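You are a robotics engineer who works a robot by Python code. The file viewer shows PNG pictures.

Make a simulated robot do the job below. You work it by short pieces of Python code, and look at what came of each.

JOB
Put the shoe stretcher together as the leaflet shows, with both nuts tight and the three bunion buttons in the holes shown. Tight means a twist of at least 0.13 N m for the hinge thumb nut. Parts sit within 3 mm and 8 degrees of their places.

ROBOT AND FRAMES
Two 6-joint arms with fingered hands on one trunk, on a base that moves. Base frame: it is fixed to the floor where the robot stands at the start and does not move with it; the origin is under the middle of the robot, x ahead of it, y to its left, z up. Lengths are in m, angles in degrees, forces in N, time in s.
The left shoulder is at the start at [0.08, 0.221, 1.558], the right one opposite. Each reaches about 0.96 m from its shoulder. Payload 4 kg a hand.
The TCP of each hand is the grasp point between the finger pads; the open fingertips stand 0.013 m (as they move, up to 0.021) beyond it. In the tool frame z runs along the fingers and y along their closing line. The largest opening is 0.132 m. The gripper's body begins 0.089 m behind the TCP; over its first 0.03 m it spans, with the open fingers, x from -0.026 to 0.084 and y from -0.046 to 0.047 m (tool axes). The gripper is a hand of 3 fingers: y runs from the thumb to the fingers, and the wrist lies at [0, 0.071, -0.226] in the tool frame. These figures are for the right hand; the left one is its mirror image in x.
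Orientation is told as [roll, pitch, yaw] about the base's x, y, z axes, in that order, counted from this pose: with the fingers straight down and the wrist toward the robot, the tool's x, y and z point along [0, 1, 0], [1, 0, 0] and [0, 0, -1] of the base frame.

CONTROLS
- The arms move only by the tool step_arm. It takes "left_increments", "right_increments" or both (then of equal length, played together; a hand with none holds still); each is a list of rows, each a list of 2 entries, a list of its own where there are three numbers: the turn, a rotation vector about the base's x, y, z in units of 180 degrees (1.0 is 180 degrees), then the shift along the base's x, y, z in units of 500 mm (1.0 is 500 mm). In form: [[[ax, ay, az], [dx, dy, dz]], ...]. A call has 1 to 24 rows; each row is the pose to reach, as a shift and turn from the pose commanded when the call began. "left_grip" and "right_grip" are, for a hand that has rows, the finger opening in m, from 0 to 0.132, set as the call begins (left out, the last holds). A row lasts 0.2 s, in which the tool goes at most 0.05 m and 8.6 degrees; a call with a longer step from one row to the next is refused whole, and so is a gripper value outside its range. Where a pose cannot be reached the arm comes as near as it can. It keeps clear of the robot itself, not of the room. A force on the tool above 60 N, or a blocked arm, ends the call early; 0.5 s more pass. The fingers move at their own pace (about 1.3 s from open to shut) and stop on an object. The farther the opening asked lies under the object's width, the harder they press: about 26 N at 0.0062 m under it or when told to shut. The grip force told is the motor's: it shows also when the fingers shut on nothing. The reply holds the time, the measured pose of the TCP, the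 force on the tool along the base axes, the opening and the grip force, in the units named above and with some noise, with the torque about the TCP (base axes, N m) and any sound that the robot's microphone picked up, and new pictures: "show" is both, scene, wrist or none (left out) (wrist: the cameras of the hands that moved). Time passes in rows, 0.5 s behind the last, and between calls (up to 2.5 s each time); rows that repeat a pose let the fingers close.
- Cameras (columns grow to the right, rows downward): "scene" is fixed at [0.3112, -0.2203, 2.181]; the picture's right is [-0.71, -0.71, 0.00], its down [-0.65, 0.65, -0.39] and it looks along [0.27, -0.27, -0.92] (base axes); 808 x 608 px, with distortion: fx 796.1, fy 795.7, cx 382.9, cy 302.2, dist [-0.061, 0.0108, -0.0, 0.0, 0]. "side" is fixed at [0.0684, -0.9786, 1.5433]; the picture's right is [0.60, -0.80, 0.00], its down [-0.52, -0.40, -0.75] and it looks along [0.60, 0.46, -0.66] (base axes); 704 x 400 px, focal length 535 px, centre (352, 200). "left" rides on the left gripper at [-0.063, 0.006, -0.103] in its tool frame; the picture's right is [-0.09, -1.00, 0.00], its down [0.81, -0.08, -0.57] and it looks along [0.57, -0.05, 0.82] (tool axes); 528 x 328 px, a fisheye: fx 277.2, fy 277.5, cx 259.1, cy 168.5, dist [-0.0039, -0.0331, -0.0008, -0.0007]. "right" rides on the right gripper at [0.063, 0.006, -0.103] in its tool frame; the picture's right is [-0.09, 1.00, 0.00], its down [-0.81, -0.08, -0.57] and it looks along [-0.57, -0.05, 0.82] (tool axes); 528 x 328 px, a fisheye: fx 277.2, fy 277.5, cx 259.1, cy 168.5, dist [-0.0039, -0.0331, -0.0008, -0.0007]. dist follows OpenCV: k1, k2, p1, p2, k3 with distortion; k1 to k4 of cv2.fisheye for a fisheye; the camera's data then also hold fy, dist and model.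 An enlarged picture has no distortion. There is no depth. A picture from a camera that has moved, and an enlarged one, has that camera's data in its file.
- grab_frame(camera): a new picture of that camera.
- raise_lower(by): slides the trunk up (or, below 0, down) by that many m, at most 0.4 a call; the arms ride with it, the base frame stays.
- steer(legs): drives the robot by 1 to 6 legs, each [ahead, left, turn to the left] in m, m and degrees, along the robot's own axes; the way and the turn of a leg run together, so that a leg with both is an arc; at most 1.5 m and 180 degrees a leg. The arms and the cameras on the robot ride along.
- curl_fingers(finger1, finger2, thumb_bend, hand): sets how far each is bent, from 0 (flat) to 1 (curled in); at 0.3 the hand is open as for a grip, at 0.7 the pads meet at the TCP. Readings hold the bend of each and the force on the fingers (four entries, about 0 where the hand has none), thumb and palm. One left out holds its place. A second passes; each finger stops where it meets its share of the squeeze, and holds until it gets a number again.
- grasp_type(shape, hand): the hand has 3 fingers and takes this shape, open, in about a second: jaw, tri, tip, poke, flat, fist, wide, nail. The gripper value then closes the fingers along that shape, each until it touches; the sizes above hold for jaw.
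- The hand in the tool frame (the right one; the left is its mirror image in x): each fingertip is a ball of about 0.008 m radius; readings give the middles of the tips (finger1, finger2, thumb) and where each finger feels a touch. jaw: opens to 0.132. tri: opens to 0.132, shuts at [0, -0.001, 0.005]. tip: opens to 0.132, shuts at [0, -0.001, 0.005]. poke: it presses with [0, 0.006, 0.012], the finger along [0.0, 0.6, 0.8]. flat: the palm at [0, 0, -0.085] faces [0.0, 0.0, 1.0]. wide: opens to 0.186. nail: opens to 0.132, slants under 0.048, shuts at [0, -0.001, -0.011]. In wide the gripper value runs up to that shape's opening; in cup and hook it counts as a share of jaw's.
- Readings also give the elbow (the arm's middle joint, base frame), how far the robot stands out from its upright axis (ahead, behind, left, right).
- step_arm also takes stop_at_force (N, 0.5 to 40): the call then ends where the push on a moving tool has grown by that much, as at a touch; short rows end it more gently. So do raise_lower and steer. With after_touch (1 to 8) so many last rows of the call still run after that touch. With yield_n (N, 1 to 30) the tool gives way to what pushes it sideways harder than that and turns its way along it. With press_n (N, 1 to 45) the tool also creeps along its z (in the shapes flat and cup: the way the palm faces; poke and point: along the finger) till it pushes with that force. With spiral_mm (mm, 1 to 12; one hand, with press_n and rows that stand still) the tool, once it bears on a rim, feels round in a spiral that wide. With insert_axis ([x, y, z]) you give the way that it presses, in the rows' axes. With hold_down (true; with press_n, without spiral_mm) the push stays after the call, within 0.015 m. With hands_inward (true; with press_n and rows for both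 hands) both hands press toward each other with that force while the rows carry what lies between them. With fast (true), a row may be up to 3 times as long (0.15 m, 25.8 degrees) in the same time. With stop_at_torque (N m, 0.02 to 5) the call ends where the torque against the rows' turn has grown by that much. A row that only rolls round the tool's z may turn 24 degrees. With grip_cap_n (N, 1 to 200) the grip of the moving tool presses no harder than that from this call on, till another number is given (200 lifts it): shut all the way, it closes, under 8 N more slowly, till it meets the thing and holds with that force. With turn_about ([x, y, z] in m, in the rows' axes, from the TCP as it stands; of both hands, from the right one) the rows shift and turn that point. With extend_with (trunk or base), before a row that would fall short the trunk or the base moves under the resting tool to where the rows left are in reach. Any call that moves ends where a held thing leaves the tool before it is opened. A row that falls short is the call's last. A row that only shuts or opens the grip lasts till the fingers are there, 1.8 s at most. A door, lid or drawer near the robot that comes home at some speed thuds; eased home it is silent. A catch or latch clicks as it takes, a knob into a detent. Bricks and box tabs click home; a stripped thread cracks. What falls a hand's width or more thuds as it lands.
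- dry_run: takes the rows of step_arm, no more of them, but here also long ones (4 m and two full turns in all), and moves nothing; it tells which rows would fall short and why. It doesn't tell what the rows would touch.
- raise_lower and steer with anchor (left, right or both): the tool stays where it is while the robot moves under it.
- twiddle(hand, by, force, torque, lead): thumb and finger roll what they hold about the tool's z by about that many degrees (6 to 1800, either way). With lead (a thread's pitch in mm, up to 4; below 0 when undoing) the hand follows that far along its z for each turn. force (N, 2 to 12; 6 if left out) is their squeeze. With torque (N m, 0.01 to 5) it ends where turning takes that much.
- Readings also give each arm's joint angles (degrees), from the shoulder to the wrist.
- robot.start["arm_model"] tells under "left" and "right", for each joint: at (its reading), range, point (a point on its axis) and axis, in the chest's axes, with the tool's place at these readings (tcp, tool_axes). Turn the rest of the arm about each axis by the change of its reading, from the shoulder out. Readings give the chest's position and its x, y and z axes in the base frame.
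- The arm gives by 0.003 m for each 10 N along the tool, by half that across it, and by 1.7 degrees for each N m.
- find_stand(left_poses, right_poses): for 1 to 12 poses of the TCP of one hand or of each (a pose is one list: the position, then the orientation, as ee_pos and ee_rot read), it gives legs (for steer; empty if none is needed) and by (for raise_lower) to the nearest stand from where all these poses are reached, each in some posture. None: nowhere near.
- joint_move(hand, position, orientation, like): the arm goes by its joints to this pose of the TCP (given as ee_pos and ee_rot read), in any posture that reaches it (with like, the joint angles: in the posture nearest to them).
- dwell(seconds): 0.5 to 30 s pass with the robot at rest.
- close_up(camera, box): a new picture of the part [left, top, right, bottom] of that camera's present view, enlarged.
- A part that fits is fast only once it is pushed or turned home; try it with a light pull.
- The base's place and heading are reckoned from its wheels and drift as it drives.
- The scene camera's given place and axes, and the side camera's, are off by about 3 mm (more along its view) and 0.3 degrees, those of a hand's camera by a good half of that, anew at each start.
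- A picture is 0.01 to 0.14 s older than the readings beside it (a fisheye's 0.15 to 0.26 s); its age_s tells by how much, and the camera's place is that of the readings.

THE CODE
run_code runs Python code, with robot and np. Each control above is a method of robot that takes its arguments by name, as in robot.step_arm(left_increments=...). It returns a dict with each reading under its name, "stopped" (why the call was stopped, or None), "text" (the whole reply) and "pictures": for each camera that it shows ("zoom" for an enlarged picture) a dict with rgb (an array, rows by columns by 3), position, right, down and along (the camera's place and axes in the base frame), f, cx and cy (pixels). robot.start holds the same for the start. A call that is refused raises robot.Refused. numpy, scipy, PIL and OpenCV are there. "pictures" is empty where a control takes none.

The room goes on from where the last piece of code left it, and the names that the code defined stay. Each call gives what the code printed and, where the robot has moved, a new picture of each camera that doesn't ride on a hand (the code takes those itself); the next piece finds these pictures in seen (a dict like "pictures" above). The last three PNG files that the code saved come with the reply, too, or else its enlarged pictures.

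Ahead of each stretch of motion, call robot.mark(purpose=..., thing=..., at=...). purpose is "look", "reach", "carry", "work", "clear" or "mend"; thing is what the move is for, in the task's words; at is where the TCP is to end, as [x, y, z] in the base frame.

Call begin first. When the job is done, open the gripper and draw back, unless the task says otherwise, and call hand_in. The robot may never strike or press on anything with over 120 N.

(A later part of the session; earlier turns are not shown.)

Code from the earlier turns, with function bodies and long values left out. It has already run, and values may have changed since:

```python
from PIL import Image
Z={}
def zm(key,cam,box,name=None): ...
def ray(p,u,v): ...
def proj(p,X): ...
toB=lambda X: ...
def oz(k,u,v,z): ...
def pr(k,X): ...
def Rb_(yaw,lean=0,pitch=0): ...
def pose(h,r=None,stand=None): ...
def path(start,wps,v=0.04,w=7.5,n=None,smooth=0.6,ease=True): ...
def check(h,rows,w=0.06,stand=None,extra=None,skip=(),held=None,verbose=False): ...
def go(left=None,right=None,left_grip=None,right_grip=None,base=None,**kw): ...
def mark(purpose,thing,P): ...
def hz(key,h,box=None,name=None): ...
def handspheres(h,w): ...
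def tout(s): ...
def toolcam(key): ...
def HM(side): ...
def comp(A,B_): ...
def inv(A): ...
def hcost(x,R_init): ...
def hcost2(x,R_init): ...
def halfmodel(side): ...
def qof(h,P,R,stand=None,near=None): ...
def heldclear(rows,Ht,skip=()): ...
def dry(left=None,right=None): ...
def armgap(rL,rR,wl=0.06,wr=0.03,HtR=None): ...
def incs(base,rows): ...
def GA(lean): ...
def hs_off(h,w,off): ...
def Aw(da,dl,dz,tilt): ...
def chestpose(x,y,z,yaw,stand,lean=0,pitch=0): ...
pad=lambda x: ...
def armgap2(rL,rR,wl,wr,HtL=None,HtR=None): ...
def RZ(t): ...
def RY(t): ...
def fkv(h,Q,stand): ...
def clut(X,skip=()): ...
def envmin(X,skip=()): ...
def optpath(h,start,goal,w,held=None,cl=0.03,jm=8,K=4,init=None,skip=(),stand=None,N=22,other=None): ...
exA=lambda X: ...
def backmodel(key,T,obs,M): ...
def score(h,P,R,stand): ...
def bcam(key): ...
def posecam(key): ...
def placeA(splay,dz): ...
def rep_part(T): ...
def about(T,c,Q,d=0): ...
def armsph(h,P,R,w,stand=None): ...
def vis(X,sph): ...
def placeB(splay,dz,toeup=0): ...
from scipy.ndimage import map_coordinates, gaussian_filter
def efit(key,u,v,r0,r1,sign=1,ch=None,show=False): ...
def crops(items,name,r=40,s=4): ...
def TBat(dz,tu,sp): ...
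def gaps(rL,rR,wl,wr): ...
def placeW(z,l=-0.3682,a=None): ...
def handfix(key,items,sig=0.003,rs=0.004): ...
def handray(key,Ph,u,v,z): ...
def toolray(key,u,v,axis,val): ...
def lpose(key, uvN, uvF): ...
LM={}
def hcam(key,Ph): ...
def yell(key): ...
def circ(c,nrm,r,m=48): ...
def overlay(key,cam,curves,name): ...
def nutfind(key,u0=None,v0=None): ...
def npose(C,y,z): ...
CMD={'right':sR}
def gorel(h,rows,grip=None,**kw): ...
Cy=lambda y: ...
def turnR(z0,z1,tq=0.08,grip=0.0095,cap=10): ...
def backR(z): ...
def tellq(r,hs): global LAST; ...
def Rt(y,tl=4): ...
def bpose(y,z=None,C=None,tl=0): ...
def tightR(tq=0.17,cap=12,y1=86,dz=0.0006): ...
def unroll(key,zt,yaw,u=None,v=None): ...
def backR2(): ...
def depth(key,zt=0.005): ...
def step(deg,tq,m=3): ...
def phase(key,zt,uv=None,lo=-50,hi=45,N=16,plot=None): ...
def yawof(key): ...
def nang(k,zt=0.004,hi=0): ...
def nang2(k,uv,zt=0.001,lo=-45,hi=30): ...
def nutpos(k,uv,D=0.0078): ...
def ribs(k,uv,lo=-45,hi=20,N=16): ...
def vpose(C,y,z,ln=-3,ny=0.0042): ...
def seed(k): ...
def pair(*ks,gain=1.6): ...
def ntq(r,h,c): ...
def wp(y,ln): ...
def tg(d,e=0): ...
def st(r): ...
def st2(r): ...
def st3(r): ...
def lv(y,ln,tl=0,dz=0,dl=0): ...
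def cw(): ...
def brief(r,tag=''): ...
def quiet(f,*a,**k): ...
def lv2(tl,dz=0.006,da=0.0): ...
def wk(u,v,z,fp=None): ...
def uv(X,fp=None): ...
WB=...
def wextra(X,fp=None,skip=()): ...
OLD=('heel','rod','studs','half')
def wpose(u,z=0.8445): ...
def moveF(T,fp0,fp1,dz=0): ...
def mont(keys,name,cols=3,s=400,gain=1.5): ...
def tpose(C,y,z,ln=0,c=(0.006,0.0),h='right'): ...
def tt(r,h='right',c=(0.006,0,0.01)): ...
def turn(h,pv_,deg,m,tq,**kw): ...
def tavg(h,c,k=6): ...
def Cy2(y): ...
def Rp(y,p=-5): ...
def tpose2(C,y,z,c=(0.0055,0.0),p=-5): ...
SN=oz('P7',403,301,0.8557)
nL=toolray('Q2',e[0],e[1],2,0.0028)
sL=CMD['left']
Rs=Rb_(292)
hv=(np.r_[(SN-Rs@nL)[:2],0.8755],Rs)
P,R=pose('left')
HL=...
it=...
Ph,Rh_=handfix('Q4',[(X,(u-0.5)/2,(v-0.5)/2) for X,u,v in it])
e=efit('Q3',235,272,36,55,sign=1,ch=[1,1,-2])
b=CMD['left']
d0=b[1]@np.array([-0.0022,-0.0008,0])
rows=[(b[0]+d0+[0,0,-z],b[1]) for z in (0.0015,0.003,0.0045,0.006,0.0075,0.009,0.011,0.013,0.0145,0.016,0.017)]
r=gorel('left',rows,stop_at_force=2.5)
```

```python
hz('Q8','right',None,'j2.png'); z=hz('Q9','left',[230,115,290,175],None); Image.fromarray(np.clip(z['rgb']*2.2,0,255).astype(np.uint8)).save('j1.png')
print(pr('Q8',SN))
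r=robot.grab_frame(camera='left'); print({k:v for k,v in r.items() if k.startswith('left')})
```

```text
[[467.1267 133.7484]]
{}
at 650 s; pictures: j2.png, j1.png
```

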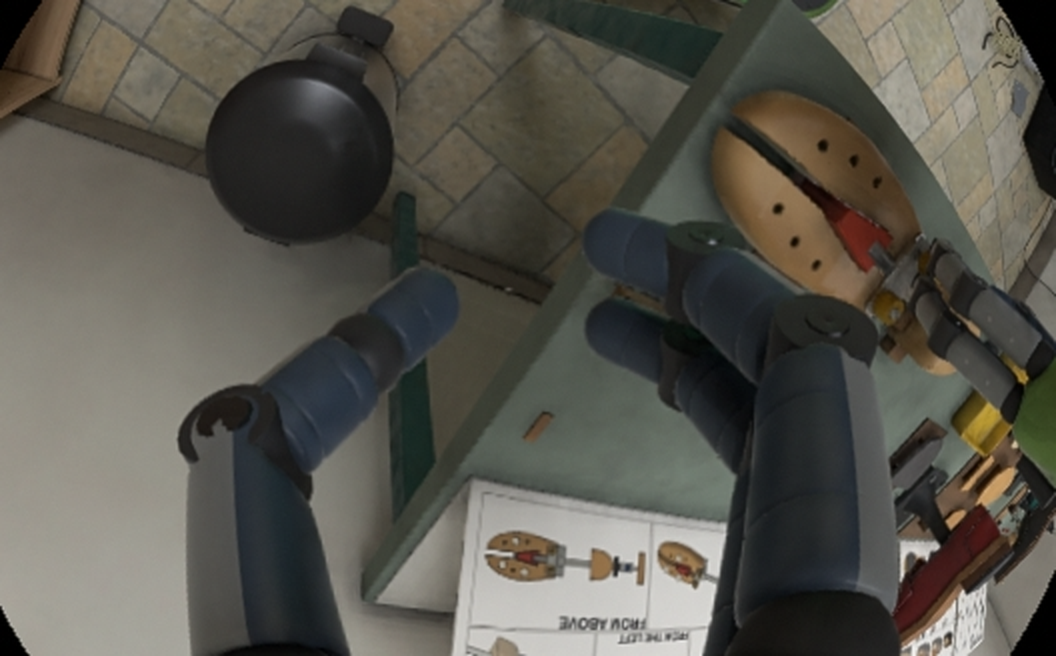

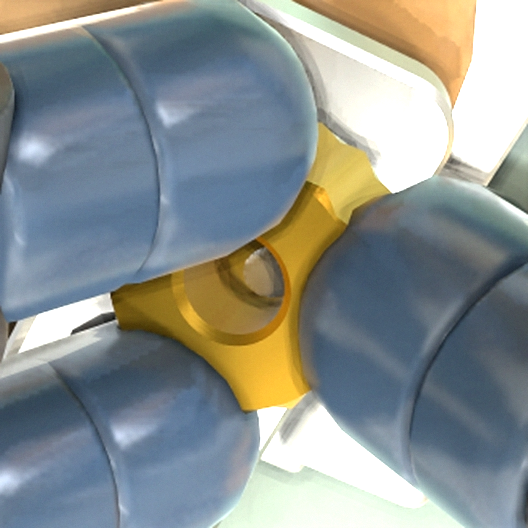

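```python
z=hz('Q8','right',[440,108,492,160],None); Image.fromarray(np.clip(z['rgb']*1.5,0,255).astype(np.uint8)).save('j2.png')
for z_ in (0.001,0.003,0.005): print('nut top',(toolray('Q9',231,285,2,z_)*1000).round(1))
P,R=pose('left'); print('stud tip',(toolray('Q9',262,270,2,P[2]-0.8557)*1000).round(1))
f=Z['Q9']['f']; o,d_=ray(toolcam('Q9'),231,285); d_=d_/np.linalg.norm(d_); print('by size',(o+d_*0.0080*f/121/(d_@toolcam('Q9')['along']))*1000)
f=Z['Q3']['f']; o,d_=ray(toolcam('Q3'),235.7,272.9); d_=d_/np.linalg.norm(d_); print('by size before',(o+d_*0.0080*f/89/(d_@toolcam('Q3')['along']))*1000)
```

```text
nut top [-2.1  3.3  1. ]
nut top [-1.   3.2  3. ]
nut top [0.2 3.1 5. ]
stud tip [1.3 1.1 9.1]
by size [ 3.2776  2.9335 10.1062]
by size before [2.7959 0.8878 6.7144]
at 650 s; pictures: j2.png
```

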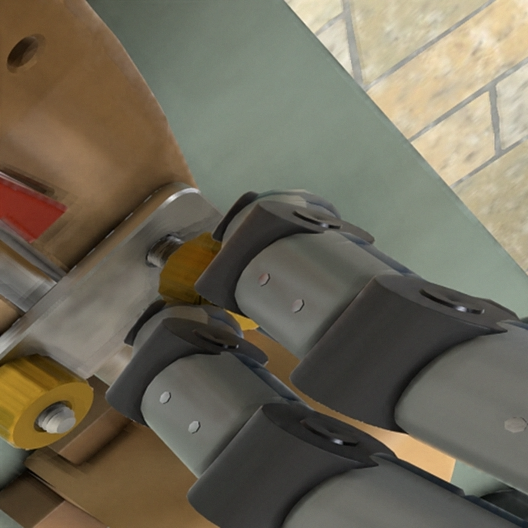

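```python
CMD['left']=pose('left'); b=CMD['left']
r=gorel('left',[b,(b[0]-[0,0,0.002],b[1]),(b[0]-[0,0,0.004],b[1])],0.019); tt(r,'left',(0,0.003,0.005))
hz('Q10','left',[225,110,305,190],'j1.png'); z=hz('Q8','right',[440,108,492,160],None); Image.fromarray(np.clip(z['rgb']*1.5,0,255).astype(np.uint8)).save('j2.png')
```

```text
left t=652.3 [ 0.7788 -0.3365  0.8616] yaw -68.1 lean -0.3 pitch 0.2 F [-0.1 -0.6  0.4] M [0.02 0.   0.  ] w 0.0199 g 0.0 ff [0.0, 0.0, 0.0, 0.0, 0.1, 0.0] q [-56.4, 33.0, 0.0, 39.3, -21.3, -106.6, -32.5]
  > left joints allow a turn about the tool's z of: [130.0, -210.0]
  > stops so far: 1, the hardest at 66 N
  tips [[-12.0, 16.6, 4.8], [12.1, 17.9, 5.4], [-0.1, -18.6, 3.9]] touch [] bend [0.64, 0.64, 0.64] T 0.001
at 652 s; pictures: scene, side, j1.png, j2.png
```

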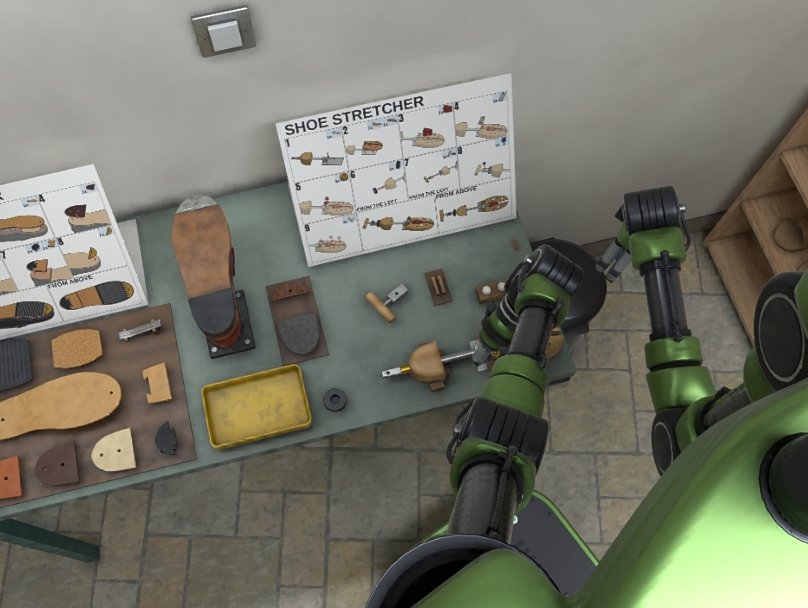

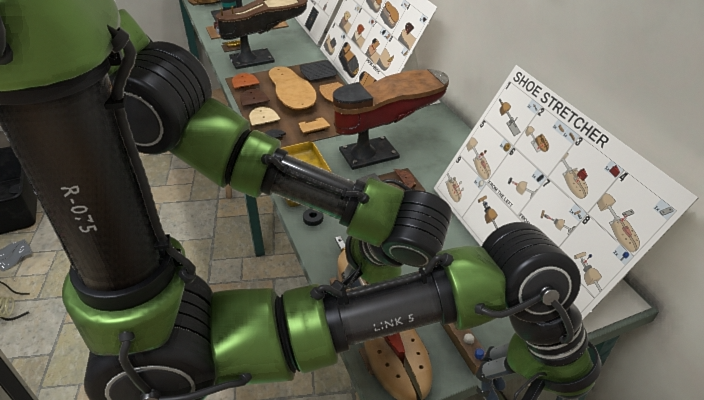

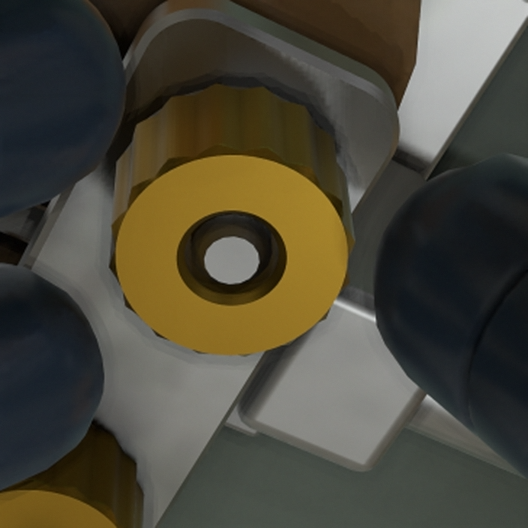

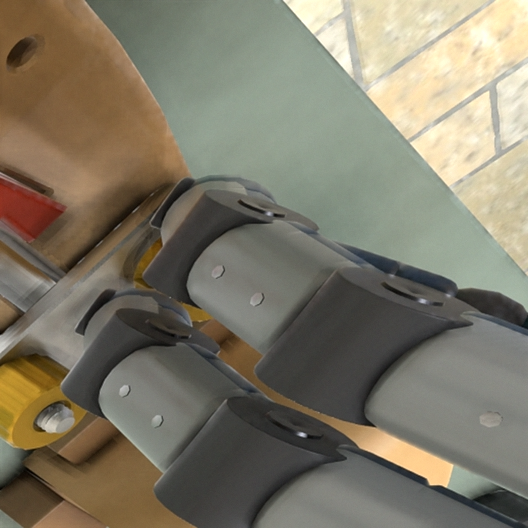

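```python
def nutL(k,ztop,u=None):
    P,R=pose('left',Z[k]['r'],2); u=u or seed(k); e=efit(k,*u,44,66,sign=1,ch=[1,1,-2]); c=toolray(k,e[0],e[1],2,P[2]-ztop)
    t=efit(k,e[0],e[1]+12,15,36,sign=-1,ch=[0,0,1]); print(k,'hole',e,'tip',t,'tool',(c*1000).round(1),'bench',P+R@c); return P+R@c
C1=nutL('Q10',0.8556,(232,258))
NGL=np.array([0,0.0020,0])
def lpose(C,y,z): Rr=Rb_(y); return np.r_[(C-Rr@NGL)[:2],z],Rr
CMD['left']=pose('left')
mark('work','hinge thumb nut (near stud)',lpose(C1,212,0.8582)[0])
g=lpose(C1,292,0.8586)
r=gorel('left',[g],0.019)
r=gorel('left',[g]+[lpose(C1,y,0.8583) for y in (278,256,234,218,212)],0.0095,grip_cap_n=8,stop_at_torque=0.1); tt(r,'left',(0,0.002,0.005))
hz('Q11','left',[225,110,305,190],'j1.png')
```

```text
Q10 hole (231.2, 257.6, 94.7, 110.2, 0.13) tip (231.2, 260.0, 47.2, 55.0, 0.13) tool [1.1 0.9 6. ] bench [ 0.7802 -0.3369  0.8556]
left t=653.1 [ 0.7785 -0.3347  0.8583] yaw -68.2 lean 0.3 pitch -0.0 F [-0.1 -0.2  0.5] M [0.02 0.02 0.01] w 0.0199 g 0.1 ff [0.0, 0.0, 0.0, 0.1, 0.0, 0.1] q [-56.0, 32.6, 0.0, 39.6, -21.1, -105.7, -32.6]
  > left joints allow a turn about the tool's z of: [130.0, -210.0]
  > stops so far: 1, the hardest at 66 N
left t=655.1 [ 0.7834 -0.335   0.8585] yaw -147.9 lean -0.2 pitch 0.4 F [0.2 0.2 0.4] M [ 0.02 -0.03  0.02] w 0.0095 g 2.7 ff [1.8, 2.0, 0.0, 0.0, 2.0, 0.0] q [-59.2, 15.0, 0.0, 67.1, -39.6, -71.6, -100.3]
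  > left joints allow a turn about the tool's z of: [50.0, -290.0]
  > stops so far: 1, the hardest at 66 N
  tips [[-11.7, 12.0, 5.1], [11.7, 13.1, 5.6], [-0.3, -13.7, 4.1]] touch [[-6.0, 8.4, 5.3], [7.1, 8.8, 5.3], [1.4, -6.4, 4.1]] bend [0.67, 0.67, 0.67] T 0.020
at 655 s; pictures: scene, side, j1.png
```

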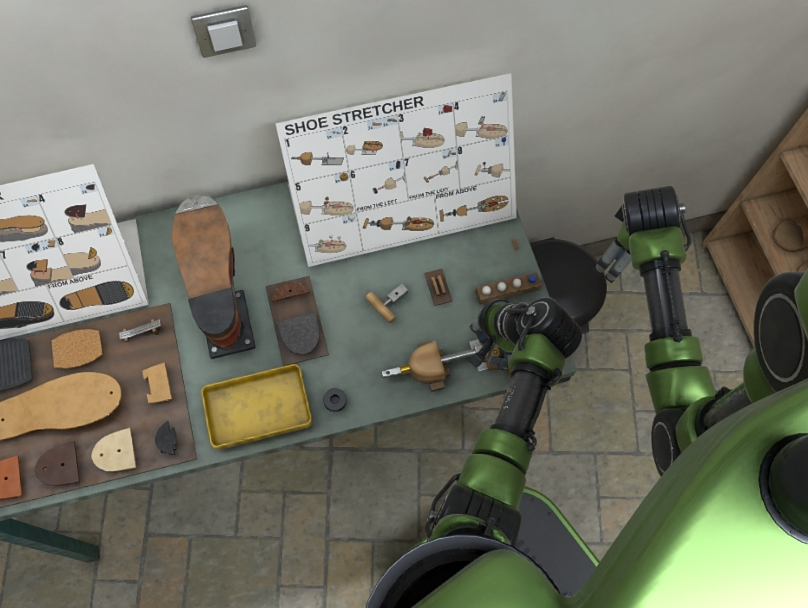

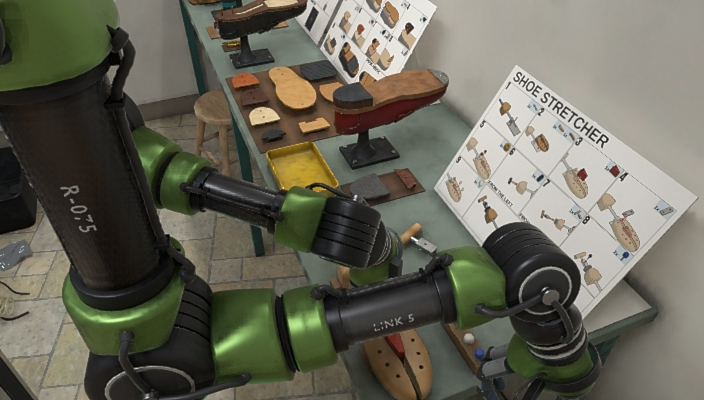

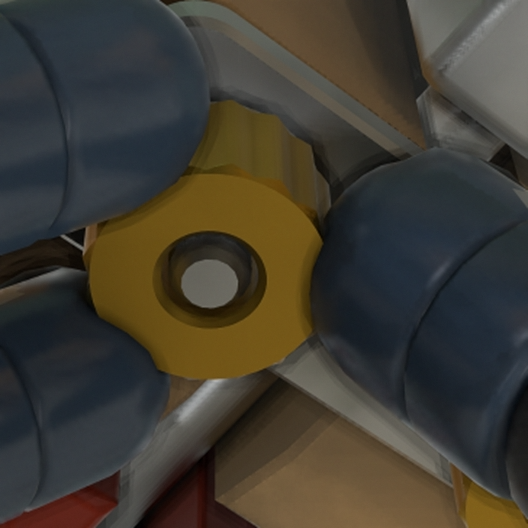

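```python
def tipoff(k):
    im=Z[k]['rgb'].astype(float); g=gaussian_filter(im[...,2],3); g[:200]=0; g[360:]=0; g[:,:150]=0; g[:,300:]=0
    y=gaussian_filter(im[...,0]+im[...,1]-2*im[...,2],2)>25; ring=sum(np.roll(y,(int(72*np.sin(t)),int(82*np.cos(t))),(0,1)).astype(float) for t in np.linspace(0,6.28,12,endpoint=False))/12
    v,u=np.unravel_index((g*ring**3).argmax(),g.shape)
    t=efit(k,u,v,15,36,sign=-1,ch=[0,0,1]); e=efit(k,t[0],t[1]-OFFG[0],44,66,sign=1,ch=[1,1,-2]); OFFG[0]=float(np.clip(t[1]-e[1],0,28))
    P,R=pose('left',Z[k]['r'],2); c=toolray(k,t[0],t[1],2,P[2]-0.8557); return round(t[1]-e[1],1),(c*1000).round(1),t[4],e[4]
OFFG=[4.0]; print(tipoff('Q10'),tipoff('Q11'))
zL=0.8583; NS=1
def strokeL(z0,z1,grip=0.009):
    r=quiet(gorel,'left',[CMD['left']]+[lpose(C1,y,z0+0.0003) for y in (222,243,265,284,292)],0.018)
    r=quiet(gorel,'left',[CMD['left']]+[lpose(C1,y,z0+(z1-z0)*(292-y)/80) for y in (280,259,237,219,212)],grip,grip_cap_n=8,stop_at_torque=0.09)
    return r
for i in range(4):
    r=strokeL(zL,zL-0.00015); zL-=0.00015; NS+=1; hz('Q12','left',[225,110,305,190],'j1.png')
    print(NS,r['time'],r['stopped'],r['left_finger forces'],toB(r['left_force']).round(1),pose('left')[0],tipoff('Q12'))
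    if r['stopped']: break
```

```text
(2.4, array([1.2, 0.9, 5.9]), 0.14, 0.14) (15.7, array([2.3, 2.1, 2.8]), 3.3, 0.13)
2 659.6 None [2.7, 4.4, 0.1, 0.0, 5.5, 0.0] [ 0.5  0.1 -0.4] [ 0.7816 -0.3346  0.8574] (5.4, array([1. , 2.4, 1.7]), 0.14, 0.12)
3 664.8 None [2.2, 3.1, 0.0, 0.0, 4.4, 0.1] [ 0.9 -1.8  1.8] [ 0.7826 -0.3353  0.8572] (7.3, array([-0.2,  2.3,  1.5]), 0.11, 0.15)
4 669.3 None [2.5, 3.5, 0.1, 0.1, 4.3, 0.1] [ 0.6 -0.3 -0.2] [ 0.7808 -0.3349  0.858 ] (8.7, array([1.2, 2.5, 2.3]), 0.15, 0.16)
5 672.9 None [3.0, 4.4, 0.1, 0.0, 5.6, 0.0] [0.1 0.4 0.8] [ 0.7806 -0.3342  0.857 ] (10.2, array([1.3, 2.1, 1.3]), 0.16, 0.17)
at 673 s; pictures: scene, side, j1.png
```

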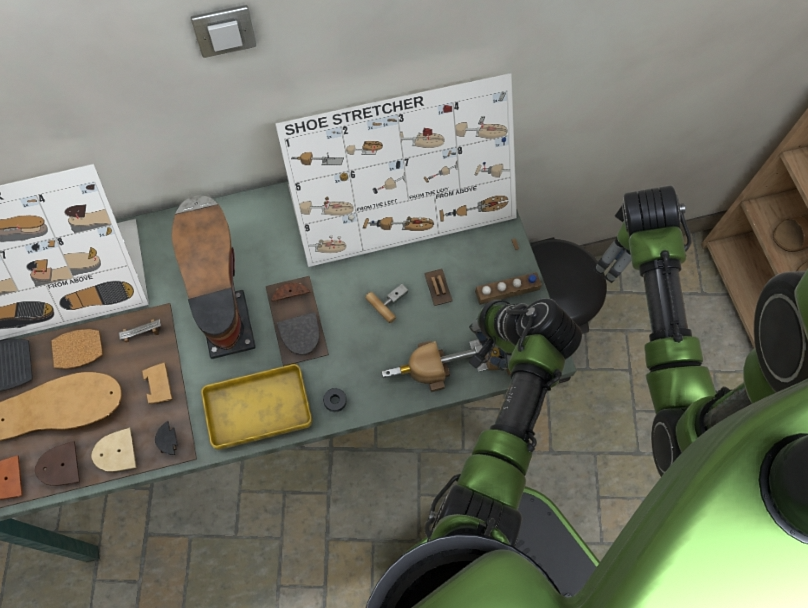

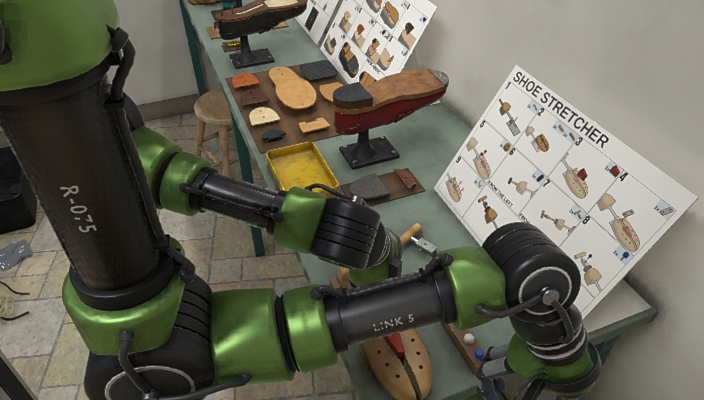

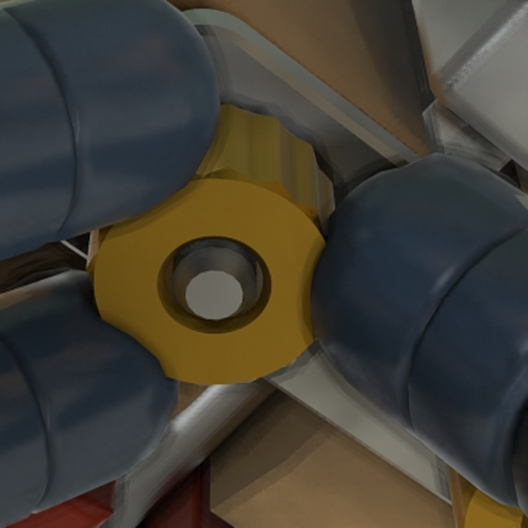

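```python
last=10.2
for i in range(7):
    z1=max(zL-0.0001,0.8574); r=strokeL(zL,z1); zL=z1; NS+=1; hz('Q12','left',[225,110,305,190],'j1.png'); to=tipoff('Q12')
    print(NS,r['time'],r['stopped'],r['left_finger forces'],toB(r['left_force']).round(1),'Mz',r['left_moment'][2],pose('left')[0],to)
    if r['stopped'] or to[0]-last<0.7 or max(r['left_finger forces'])>12: break
    last=to[0]
```

```text
6 677.3 None [1.6, 2.6, 0.0, 0.0, 3.7, 0.0] [-0.7  1.  -0.9] Mz 0.01 [ 0.7825 -0.3352  0.8566] (11.6, array([0.9, 2.9, 0.9]), 0.19, 0.16)
7 681.7 None [2.8, 4.6, 0.1, 0.1, 6.1, 0.0] [ 2.2 -0.7  0.3] Mz 0.01 [ 0.7826 -0.3337  0.8566] (13.2, array([0.8, 3. , 0.9]), 0.15, 0.17)
8 686.2 None [2.0, 4.5, 0.0, 0.1, 5.4, 0.0] [ 2.4 -1.3 -0.6] Mz 0.0 [ 0.7814 -0.334   0.857 ] (14.6, array([1.3, 2.7, 1.3]), 0.14, 0.16)
9 690.3 None [2.7, 5.5, 0.0, 0.0, 4.9, 0.0] [-0.  -1.3  1.5] Mz 0.0 [ 0.781  -0.335   0.8564] (16.2, array([0.9, 2.3, 0.7]), 0.13, 0.13)
10 694.6 None [2.2, 3.9, 0.1, 0.1, 6.2, 0.0] [ 2.2 -0.8  0.5] Mz 0.02 [ 0.7822 -0.3339  0.8559] (17.6, array([0.6, 2.6, 0.2]), 0.2, 0.16)
11 698.8 None [2.7, 4.5, 0.1, 0.0, 4.9, 0.1] [ 1.9 -1.3  0.7] Mz -0.01 [ 0.7821 -0.3345  0.8559] (19.1, array([0.7, 2.5, 0.2]), 0.15, 0.14)
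12 703.2 None [2.8, 4.4, 0.0, 0.1, 4.8, 0.0] [ 0.3 -0.4  0.5] Mz 0.0 [ 0.7813 -0.3343  0.8563] (20.4, array([0.9, 2.4, 0.6]), 0.13, 0.17)
at 703 s; pictures: scene, side, j1.png
```

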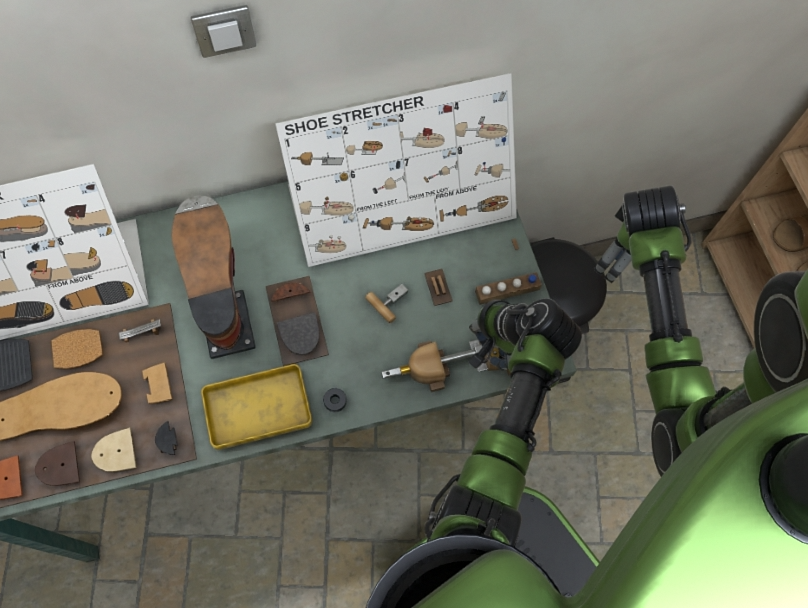

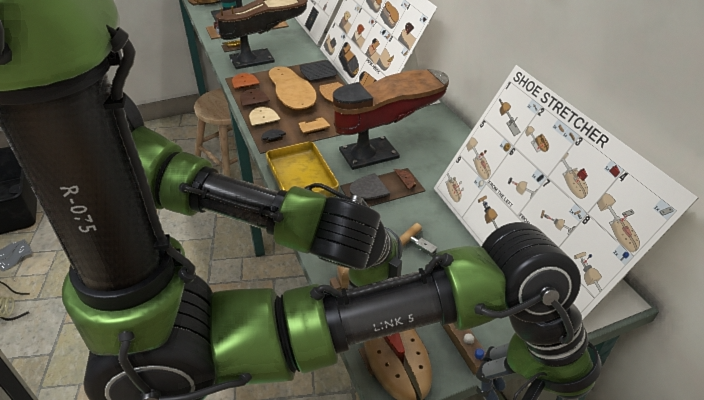

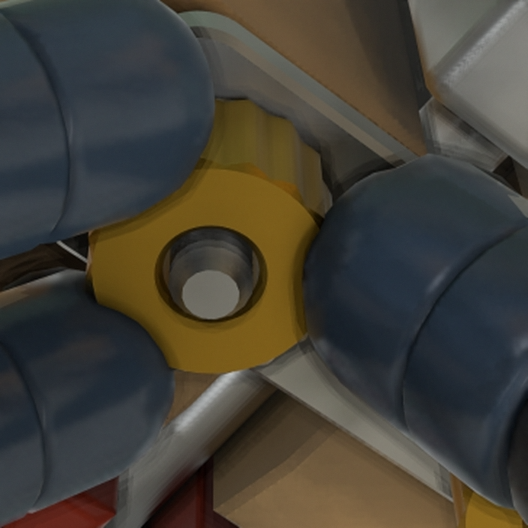

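```python
last=20.4
for i in range(2):
    r=strokeL(zL,zL,0.0085); NS+=1; hz('Q12','left',[225,110,305,190],'j1.png'); to=tipoff('Q12')
    print(NS,r['time'],r['stopped'],r['left_finger forces'],toB(r['left_force']).round(1),'Mz',r['left_moment'][2],pose('left')[0],to,r['left_fingertips'])
    if r['stopped'] or to[0]-last<1.1 or max(r['left_finger forces'])>12 or r['left_moment'][2]>0.04: break
    last=to[0]
```

```text
13 707.6 None [2.8, 3.8, 0.0, 0.0, 4.4, 0.0] [-0.7  0.5  0.6] Mz 0.02 [ 0.7813 -0.3349  0.8558] (22.0, array([0.4, 2.1, 0.1]), 0.15, 0.14) [[-0.0118, 0.0117, 0.0047], [0.012, 0.0116, 0.0036], [0.0004, -0.0128, 0.0015]]
14 711.2 None [3.5, 3.9, 0.1, 0.0, 4.6, 0.0] [-0.1 -0.5  0.1] Mz 0.01 [ 0.7815 -0.3349  0.8567] (23.0, array([-0.4,  2.1,  1. ]), 0.2, 0.13) [[-0.0128, 0.0122, 0.0049], [0.0116, 0.0101, 0.0037], [-0.0001, -0.0125, 0.0024]]
at 711 s; pictures: scene, side, j1.png
```

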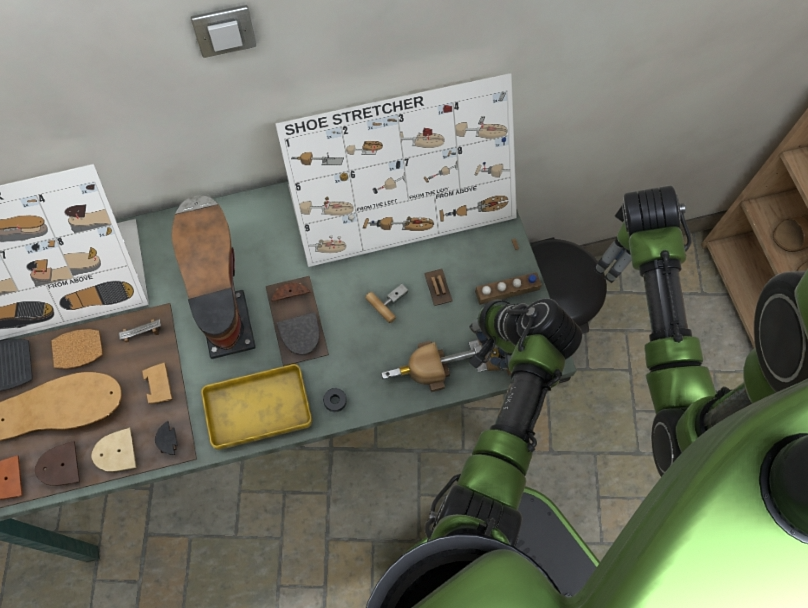

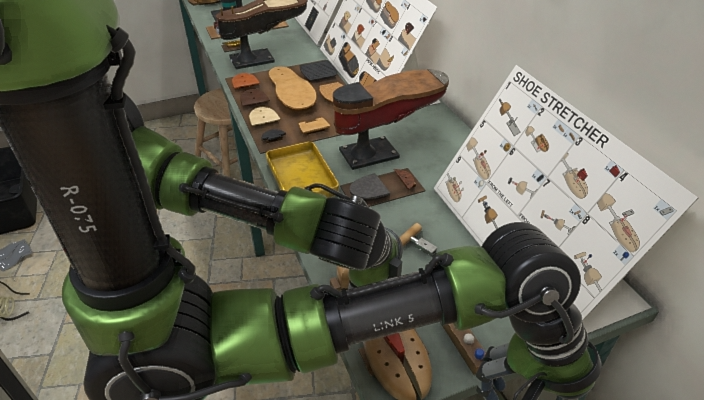

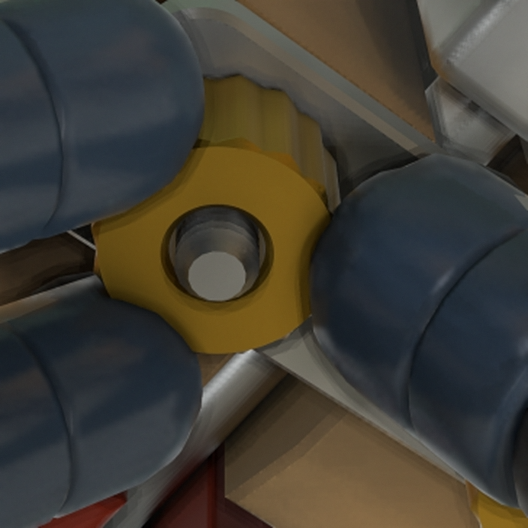

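```python
def protr(k,u,v,sg=1):
    h=Z[k]['cam']; P,R=pose(h,Z[k]['r'],2); t=efit(k,u,v,15,36,sign=-1,ch=[0,0,1]); e=efit(k,t[0],t[1]-22,44,66,sign=1,ch=[1,1,-2])
    up=R.T@np.array([0,0,1.]); cam=toolcam(k); o,d1=ray(cam,t[0],t[1]); _,d2=ray(cam,e[0],e[1])
    T_=o+d1*((0.8557-P[2])-o@up)/(d1@up); A_=np.c_[d2,up]; s,hh=np.linalg.lstsq(A_,T_-o,rcond=None)[0]
    print(k,'protrusion %.2f mm'%(hh*1000),t,e)
protr('Q12',217,276); protr('Q10',231,260)
protr('P4',239,293); protr('M13',214,290); protr('M2',212,233); protr('N5',231,305)
z=hz('Q8','right',[445,112,485,152],None); Image.fromarray(np.clip(z['rgb']*1.5,0,255).astype(np.uint8)).save('j2.png')
zm('Q13','scene',[470,335,510,370],'j3.png')
```

```text
Q12 protrusion 3.04 mm (216.6, 275.9, 49.4, 57.4, 0.19) (216.8, 252.9, 97.7, 113.4, 0.13)
Q10 protrusion 0.31 mm (231.2, 260.0, 47.2, 54.9, 0.12) (231.2, 257.7, 94.8, 110.2, 0.13)
P4 protrusion 3.54 mm (237.8, 292.7, 51.2, 58.1, 0.24) (233.8, 268.7, 100.5, 113.2, 0.17)
M13 protrusion 3.50 mm (214.5, 290.0, 52.1, 58.5, 0.27) (214.6, 265.9, 102.6, 115.0, 0.15)
M2 protrusion 3.18 mm (212.0, 232.4, 50.2, 57.2, 0.11) (212.5, 210.4, 99.5, 112.4, 0.13)
N5 protrusion 3.45 mm (229.9, 304.5, 50.9, 58.5, 0.16) (225.7, 280.5, 101.5, 114.6, 0.11)
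at 711 s; pictures: j2.png, j3.png
```

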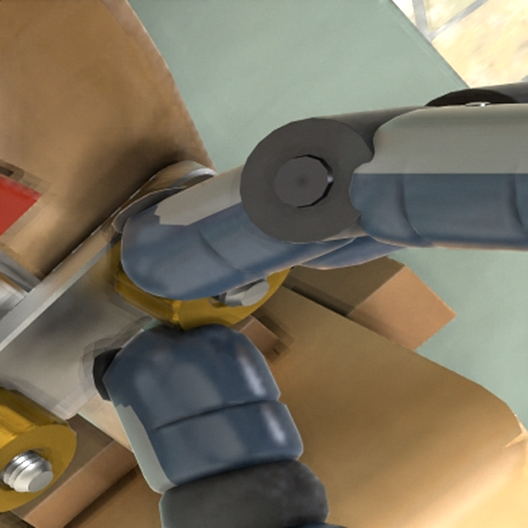

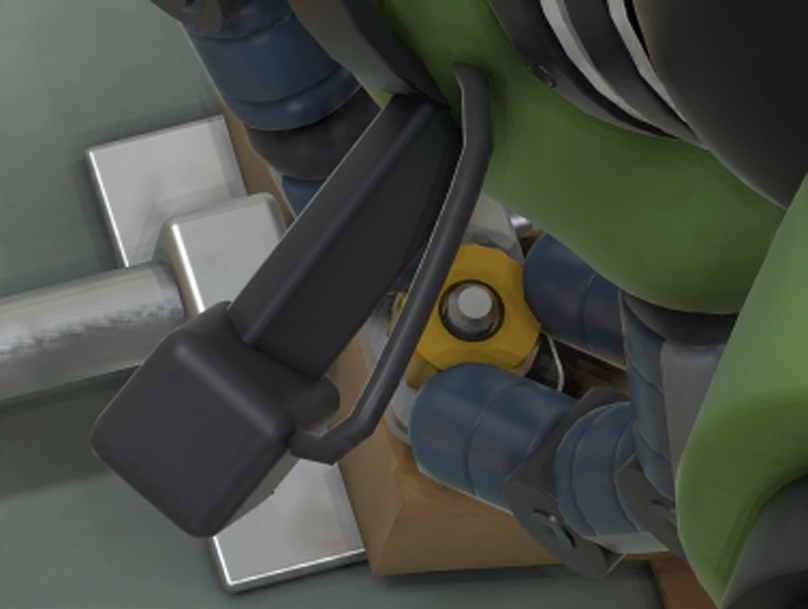

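```python
for i in range(2):
    r=strokeL(zL,zL,0.0085); NS+=1; hz('Q12','left',[225,110,305,190],'j1.png'); to=tipoff('Q12')
    print(NS,r['time'],r['stopped'],r['left_finger forces'],toB(r['left_force']).round(1),'Mz',r['left_moment'][2],pose('left')[0],to,r['left_fingertips'])
    t_=pr('Q12',pose('left')[0]+pose('left')[1]@(to[1]/1000))[0]; uv_=proj(toolcam('Q12'),np.atleast_2d(to[1]/1000))[0]; protr('Q12',*uv_)
    if r['stopped'] or max(r['left_finger forces'])>12 or r['left_moment'][2]>0.05 or max(r['left_finger forces'])<2: break
```

```text
15 715.8 None [3.0, 3.6, 0.1, 0.0, 4.0, 0.0] [-0.3 -1.5  0.9] Mz 0.01 [ 0.78   -0.3341  0.8592] (7.9, array([-1.2,  1.9,  3.5]), 3.29, 0.14) [[-0.0118, 0.0126, 0.0045], [0.0123, 0.0091, 0.0046], [0.0003, -0.0131, 0.0034]]
Q12 protrusion 0.91 mm (221.9, 245.3, 63.0, 68.1, 3.26) (214.0, 238.5, 97.7, 112.4, 0.2)
16 720.0 None [3.5, 3.3, 0.0, 0.0, 4.0, 0.0] [ 0.1 -0.8  4. ] Mz 0.01 [ 0.7816 -0.3355  0.8603] (8.7, array([-1.8,  1.4,  4.6]), 3.78, 0.21) [[-0.0127, 0.0124, 0.0059], [0.0122, 0.0086, 0.005], [0.0001, -0.0124, 0.0031]]
Q12 protrusion 1.22 mm (228.1, 231.4, 62.0, 67.7, 3.43) (222.4, 222.5, 97.4, 111.3, 0.22)
at 720 s; pictures: scene, side, j1.png
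```

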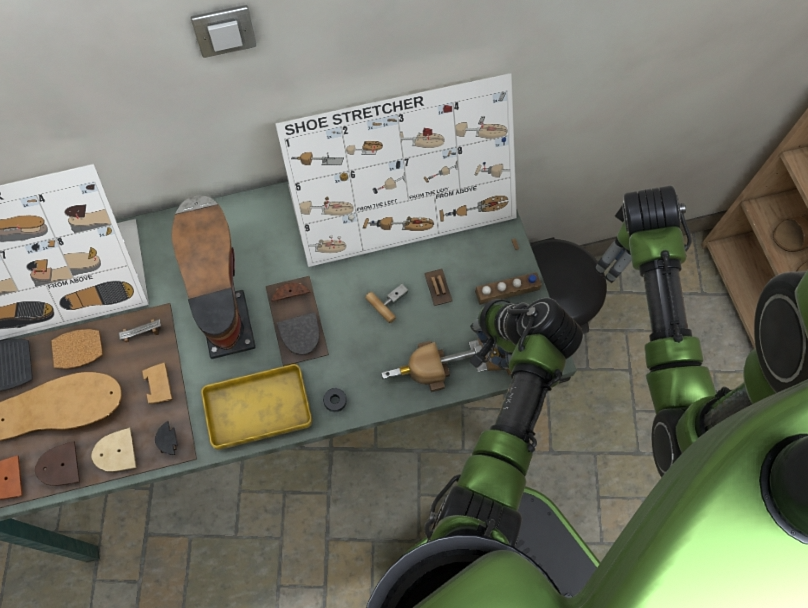

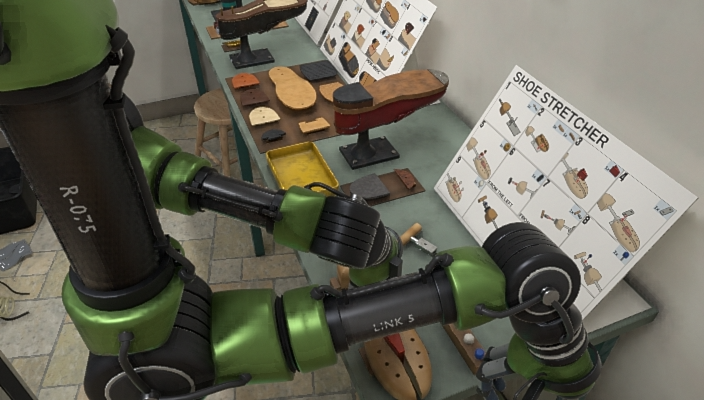

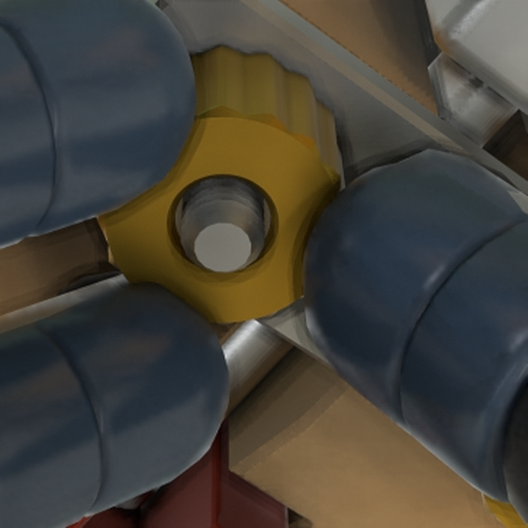

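```python
protr('Q12',222,246); print(CMD['left'][0])
Lh=(np.array([0.7986,-0.2222,0.836]),Rb_(184,20))
for y in (150,140,120,100,80): print(y,gaps([Lh],[tpose2(SN,y,0.857)],0.06,0.03))
check('right',[tpose2(SN,y,0.857) for y in range(160,60,-10)],0.02,skip=OLD,verbose=True)
```

```text
Q12 protrusion 3.39 mm (222.4, 247.1, 49.4, 56.8, 0.22) (222.3, 222.5, 97.5, 111.2, 0.22)
[ 0.7819 -0.3359  0.8574]
150 [0.054]
140 [0.053]
120 [0.046]
100 [0.047]
80 [0.055]
0 [ 0.7829 -0.3326  0.857 ] [ -18.  -13.  100.  -32.  -69. -115.] 46 (0.043, 'table', 28) [ 0.47 -0.53  1.15]
1 [ 0.7837 -0.3331  0.857 ] [ -18.  -12.   98.  -34.  -75. -105.] 40 (0.043, 'table', 28) [ 0.48 -0.52  1.15]
2 [ 0.7845 -0.3337  0.857 ] [-19. -11.  97. -35. -81. -97.] 34 (0.043, 'table', 28) [ 0.48 -0.52  1.15]
3 [ 0.7851 -0.3345  0.857 ] [-19.  -9.  96. -35. -87. -89.] 28 (0.043, 'table', 28) [ 0.49 -0.51  1.15]
4 [ 0.7856 -0.3353  0.857 ] [-18.  -8.  95. -35. -93. -81.] 22 (0.043, 'table', 28) [ 0.5  -0.51  1.14]
5 [ 0.7859 -0.3362  0.857 ] [-18.  -7.  94. -33. -98. -73.] 17 (0.043, 'table', 28) [ 0.5  -0.5   1.14]
6 [ 0.7861 -0.3371  0.857 ] [ -17.   -6.   92.  -31. -103.  -65.] 12 (0.043, 'table', 28) [ 0.51 -0.5   1.14]
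7 [ 0.7861 -0.3381  0.857 ] [ -16.   -5.   91.  -29. -107.  -57.] 8 (0.043, 'table', 28) [ 0.51 -0.49  1.14]
8 [ 0.7859 -0.339   0.857 ] [ -15.   -4.   90.  -25. -111.  -48.] 4 (0.043, 'table', 28) [ 0.52 -0.49  1.14]
9 [ 0.7856 -0.3399  0.857 ] [ -14.   -3.   90.  -21. -115.  -39.] 0 (0.043, 'table', 28) [ 0.52 -0.49  1.14]
right 10 rows; margin 0, min elbow 90, max dq 9, clearance (0.043, 'table', 28, 0) end q [ -14.   -3.   90.  -21. -115.  -39.]
at 720 s; pictures: none, as the robot has not moved
```

```python
b=CMD['left']; sR=CMD['right']
r0=[b,(b[0]+[0,0,0.012],b[1]),(b[0]+[0,0.004,0.028],Rb_(208,2))]
Lup=(Lh[0]-Lh[1][:,2]*0.052,Lh[1])
rowsL=path(r0[-1],[(np.array([0.79,-0.285,0.898]),Rb_(196,10)),(Lup[0]+[0,-0.006,0.010],Lh[1]),(Lh[0]-Lh[1][:,2]*0.025,Lh[1]),Lh],v=0.025)
hovR=tpose2(SN,134,0.872,c=(0.0058,0.001))
rowsR=[sR]*3+path(sR,[(np.array([0.81,-0.42,0.905]),Rp(131)),(hovR[0]+[0.002,-0.012,0.012],hovR[1]),hovR],v=0.035)
m=max(len(rowsL),len(rowsR)); rowsL+= [rowsL[-1]]*(m-len(rowsL)); rowsR+=[rowsR[-1]]*(m-len(rowsR))
WB['w_nutN']=([-0.009,-0.027,0.79],[0.009,-0.009,0.856])
check('left',rowsL,0.088,extra=wextra,skip=OLD); check('right',rowsR,0.022,extra=wextra,skip=OLD); print(m,gaps(rowsL,rowsR,0.088,0.022))
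print([round(min(min(v-handspheres('left',0.088)[:,3]) for v in wextra(P+handspheres('left',0.088)[:,:3]@R.T).values()),3) for P,R in rowsL])
```

```text
left 12 rows; margin 7, min elbow 78, max dq 12, clearance (0.01, 'w_heel', 28, 6) end q [ -31.    2.   78.   10.  -38. -164.]
right 12 rows; margin 28, min elbow 99, max dq 7, clearance (0.005, 'w_nutF', 28, 11) end q [-18. -10.  99. -35. -87. -93.]
12 [0.114 0.155 0.194 0.23  0.237 0.219 0.184 0.146 0.112 0.084 0.068 0.055]
[np.float64(0.033), np.float64(0.039), np.float64(0.031), np.float64(0.028), np.float64(0.028), np.float64(0.02), np.float64(0.01), np.float64(0.01), np.float64(0.01), np.float64(0.01), np.float64(0.01), np.float64(0.01)]
at 720 s; pictures: none, as the robot has not moved
```

```python
mark('clear','hinge thumb nut (near stud)',r0[-1][0])
r=gorel('left',r0,0.019)
if dry(left=rowsL,right=rowsR):
    mark('reach','hinge thumb nut (near stud), heel block to steady it',hovR[0])
    r=go(left=rowsL,right=rowsR,left_grip=0.088,right_grip=0.023,base=dict(CMD)); CMD['left']=rowsL[-1]; CMD['right']=rowsR[-1]
    hz('R1','right',[215,80,295,160],'j1.png'); hz('R2','left',None,'j2.png'); zm('R3','scene',[420,305,570,400],'j3.png')
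```

```text
left t=721.7 [ 0.7811 -0.3293  0.8862] yaw -151.8 lean 2.3 pitch 0.2 F [ 0.5 -0.1 -0.4] M [0.   0.   0.04] w 0.0184 g 0.0 ff [0.0, 0.0, 0.0, 0.0, 0.1, 0.0] q [-57.7, 11.7, 0.0, 76.4, -36.0, -71.8, -107.7]
  > left joints allow a turn about the tool's z of: [50.0, -110.0]
  > stops so far: 1, the hardest at 66 N
every row is in reach
left t=725.3 [ 0.7977 -0.2201  0.836 ] yaw -176.4 lean 20.2 pitch 0.3 F [ 0.8  0.8 -0.4] M [0.01 0.03 0.  ] w 0.0892 g 0.1 ff [0.0, 0.1, 0.0, 0.1, 0.0, 0.1] q [-30.7, 1.5, 0.0, 78.3, 10.3, -38.1, -164.6]
right t=725.3 [ 0.7839 -0.3322  0.8716] yaw 134.2 lean -3.8 pitch 3.7 F [ 0.3 -0.7  0.1] M [ 0.01 -0.01 -0.01] w 0.0235 g 0.0 ff [0.0, 0.1, 0.0, 0.0, 0.1, 0.0] q [-19.2, -10.8, 0.0, 100.1, -34.7, -87.1, -93.0]
  > left joints allow a turn about the tool's z of: [0.0, -340.0]
  > right joints allow a turn about the tool's z of: [50.0, -60.0]
  > stops so far: 1, the hardest at 66 N
at 725 s; pictures: scene, side, j1.png, j2.png, j3.png
```

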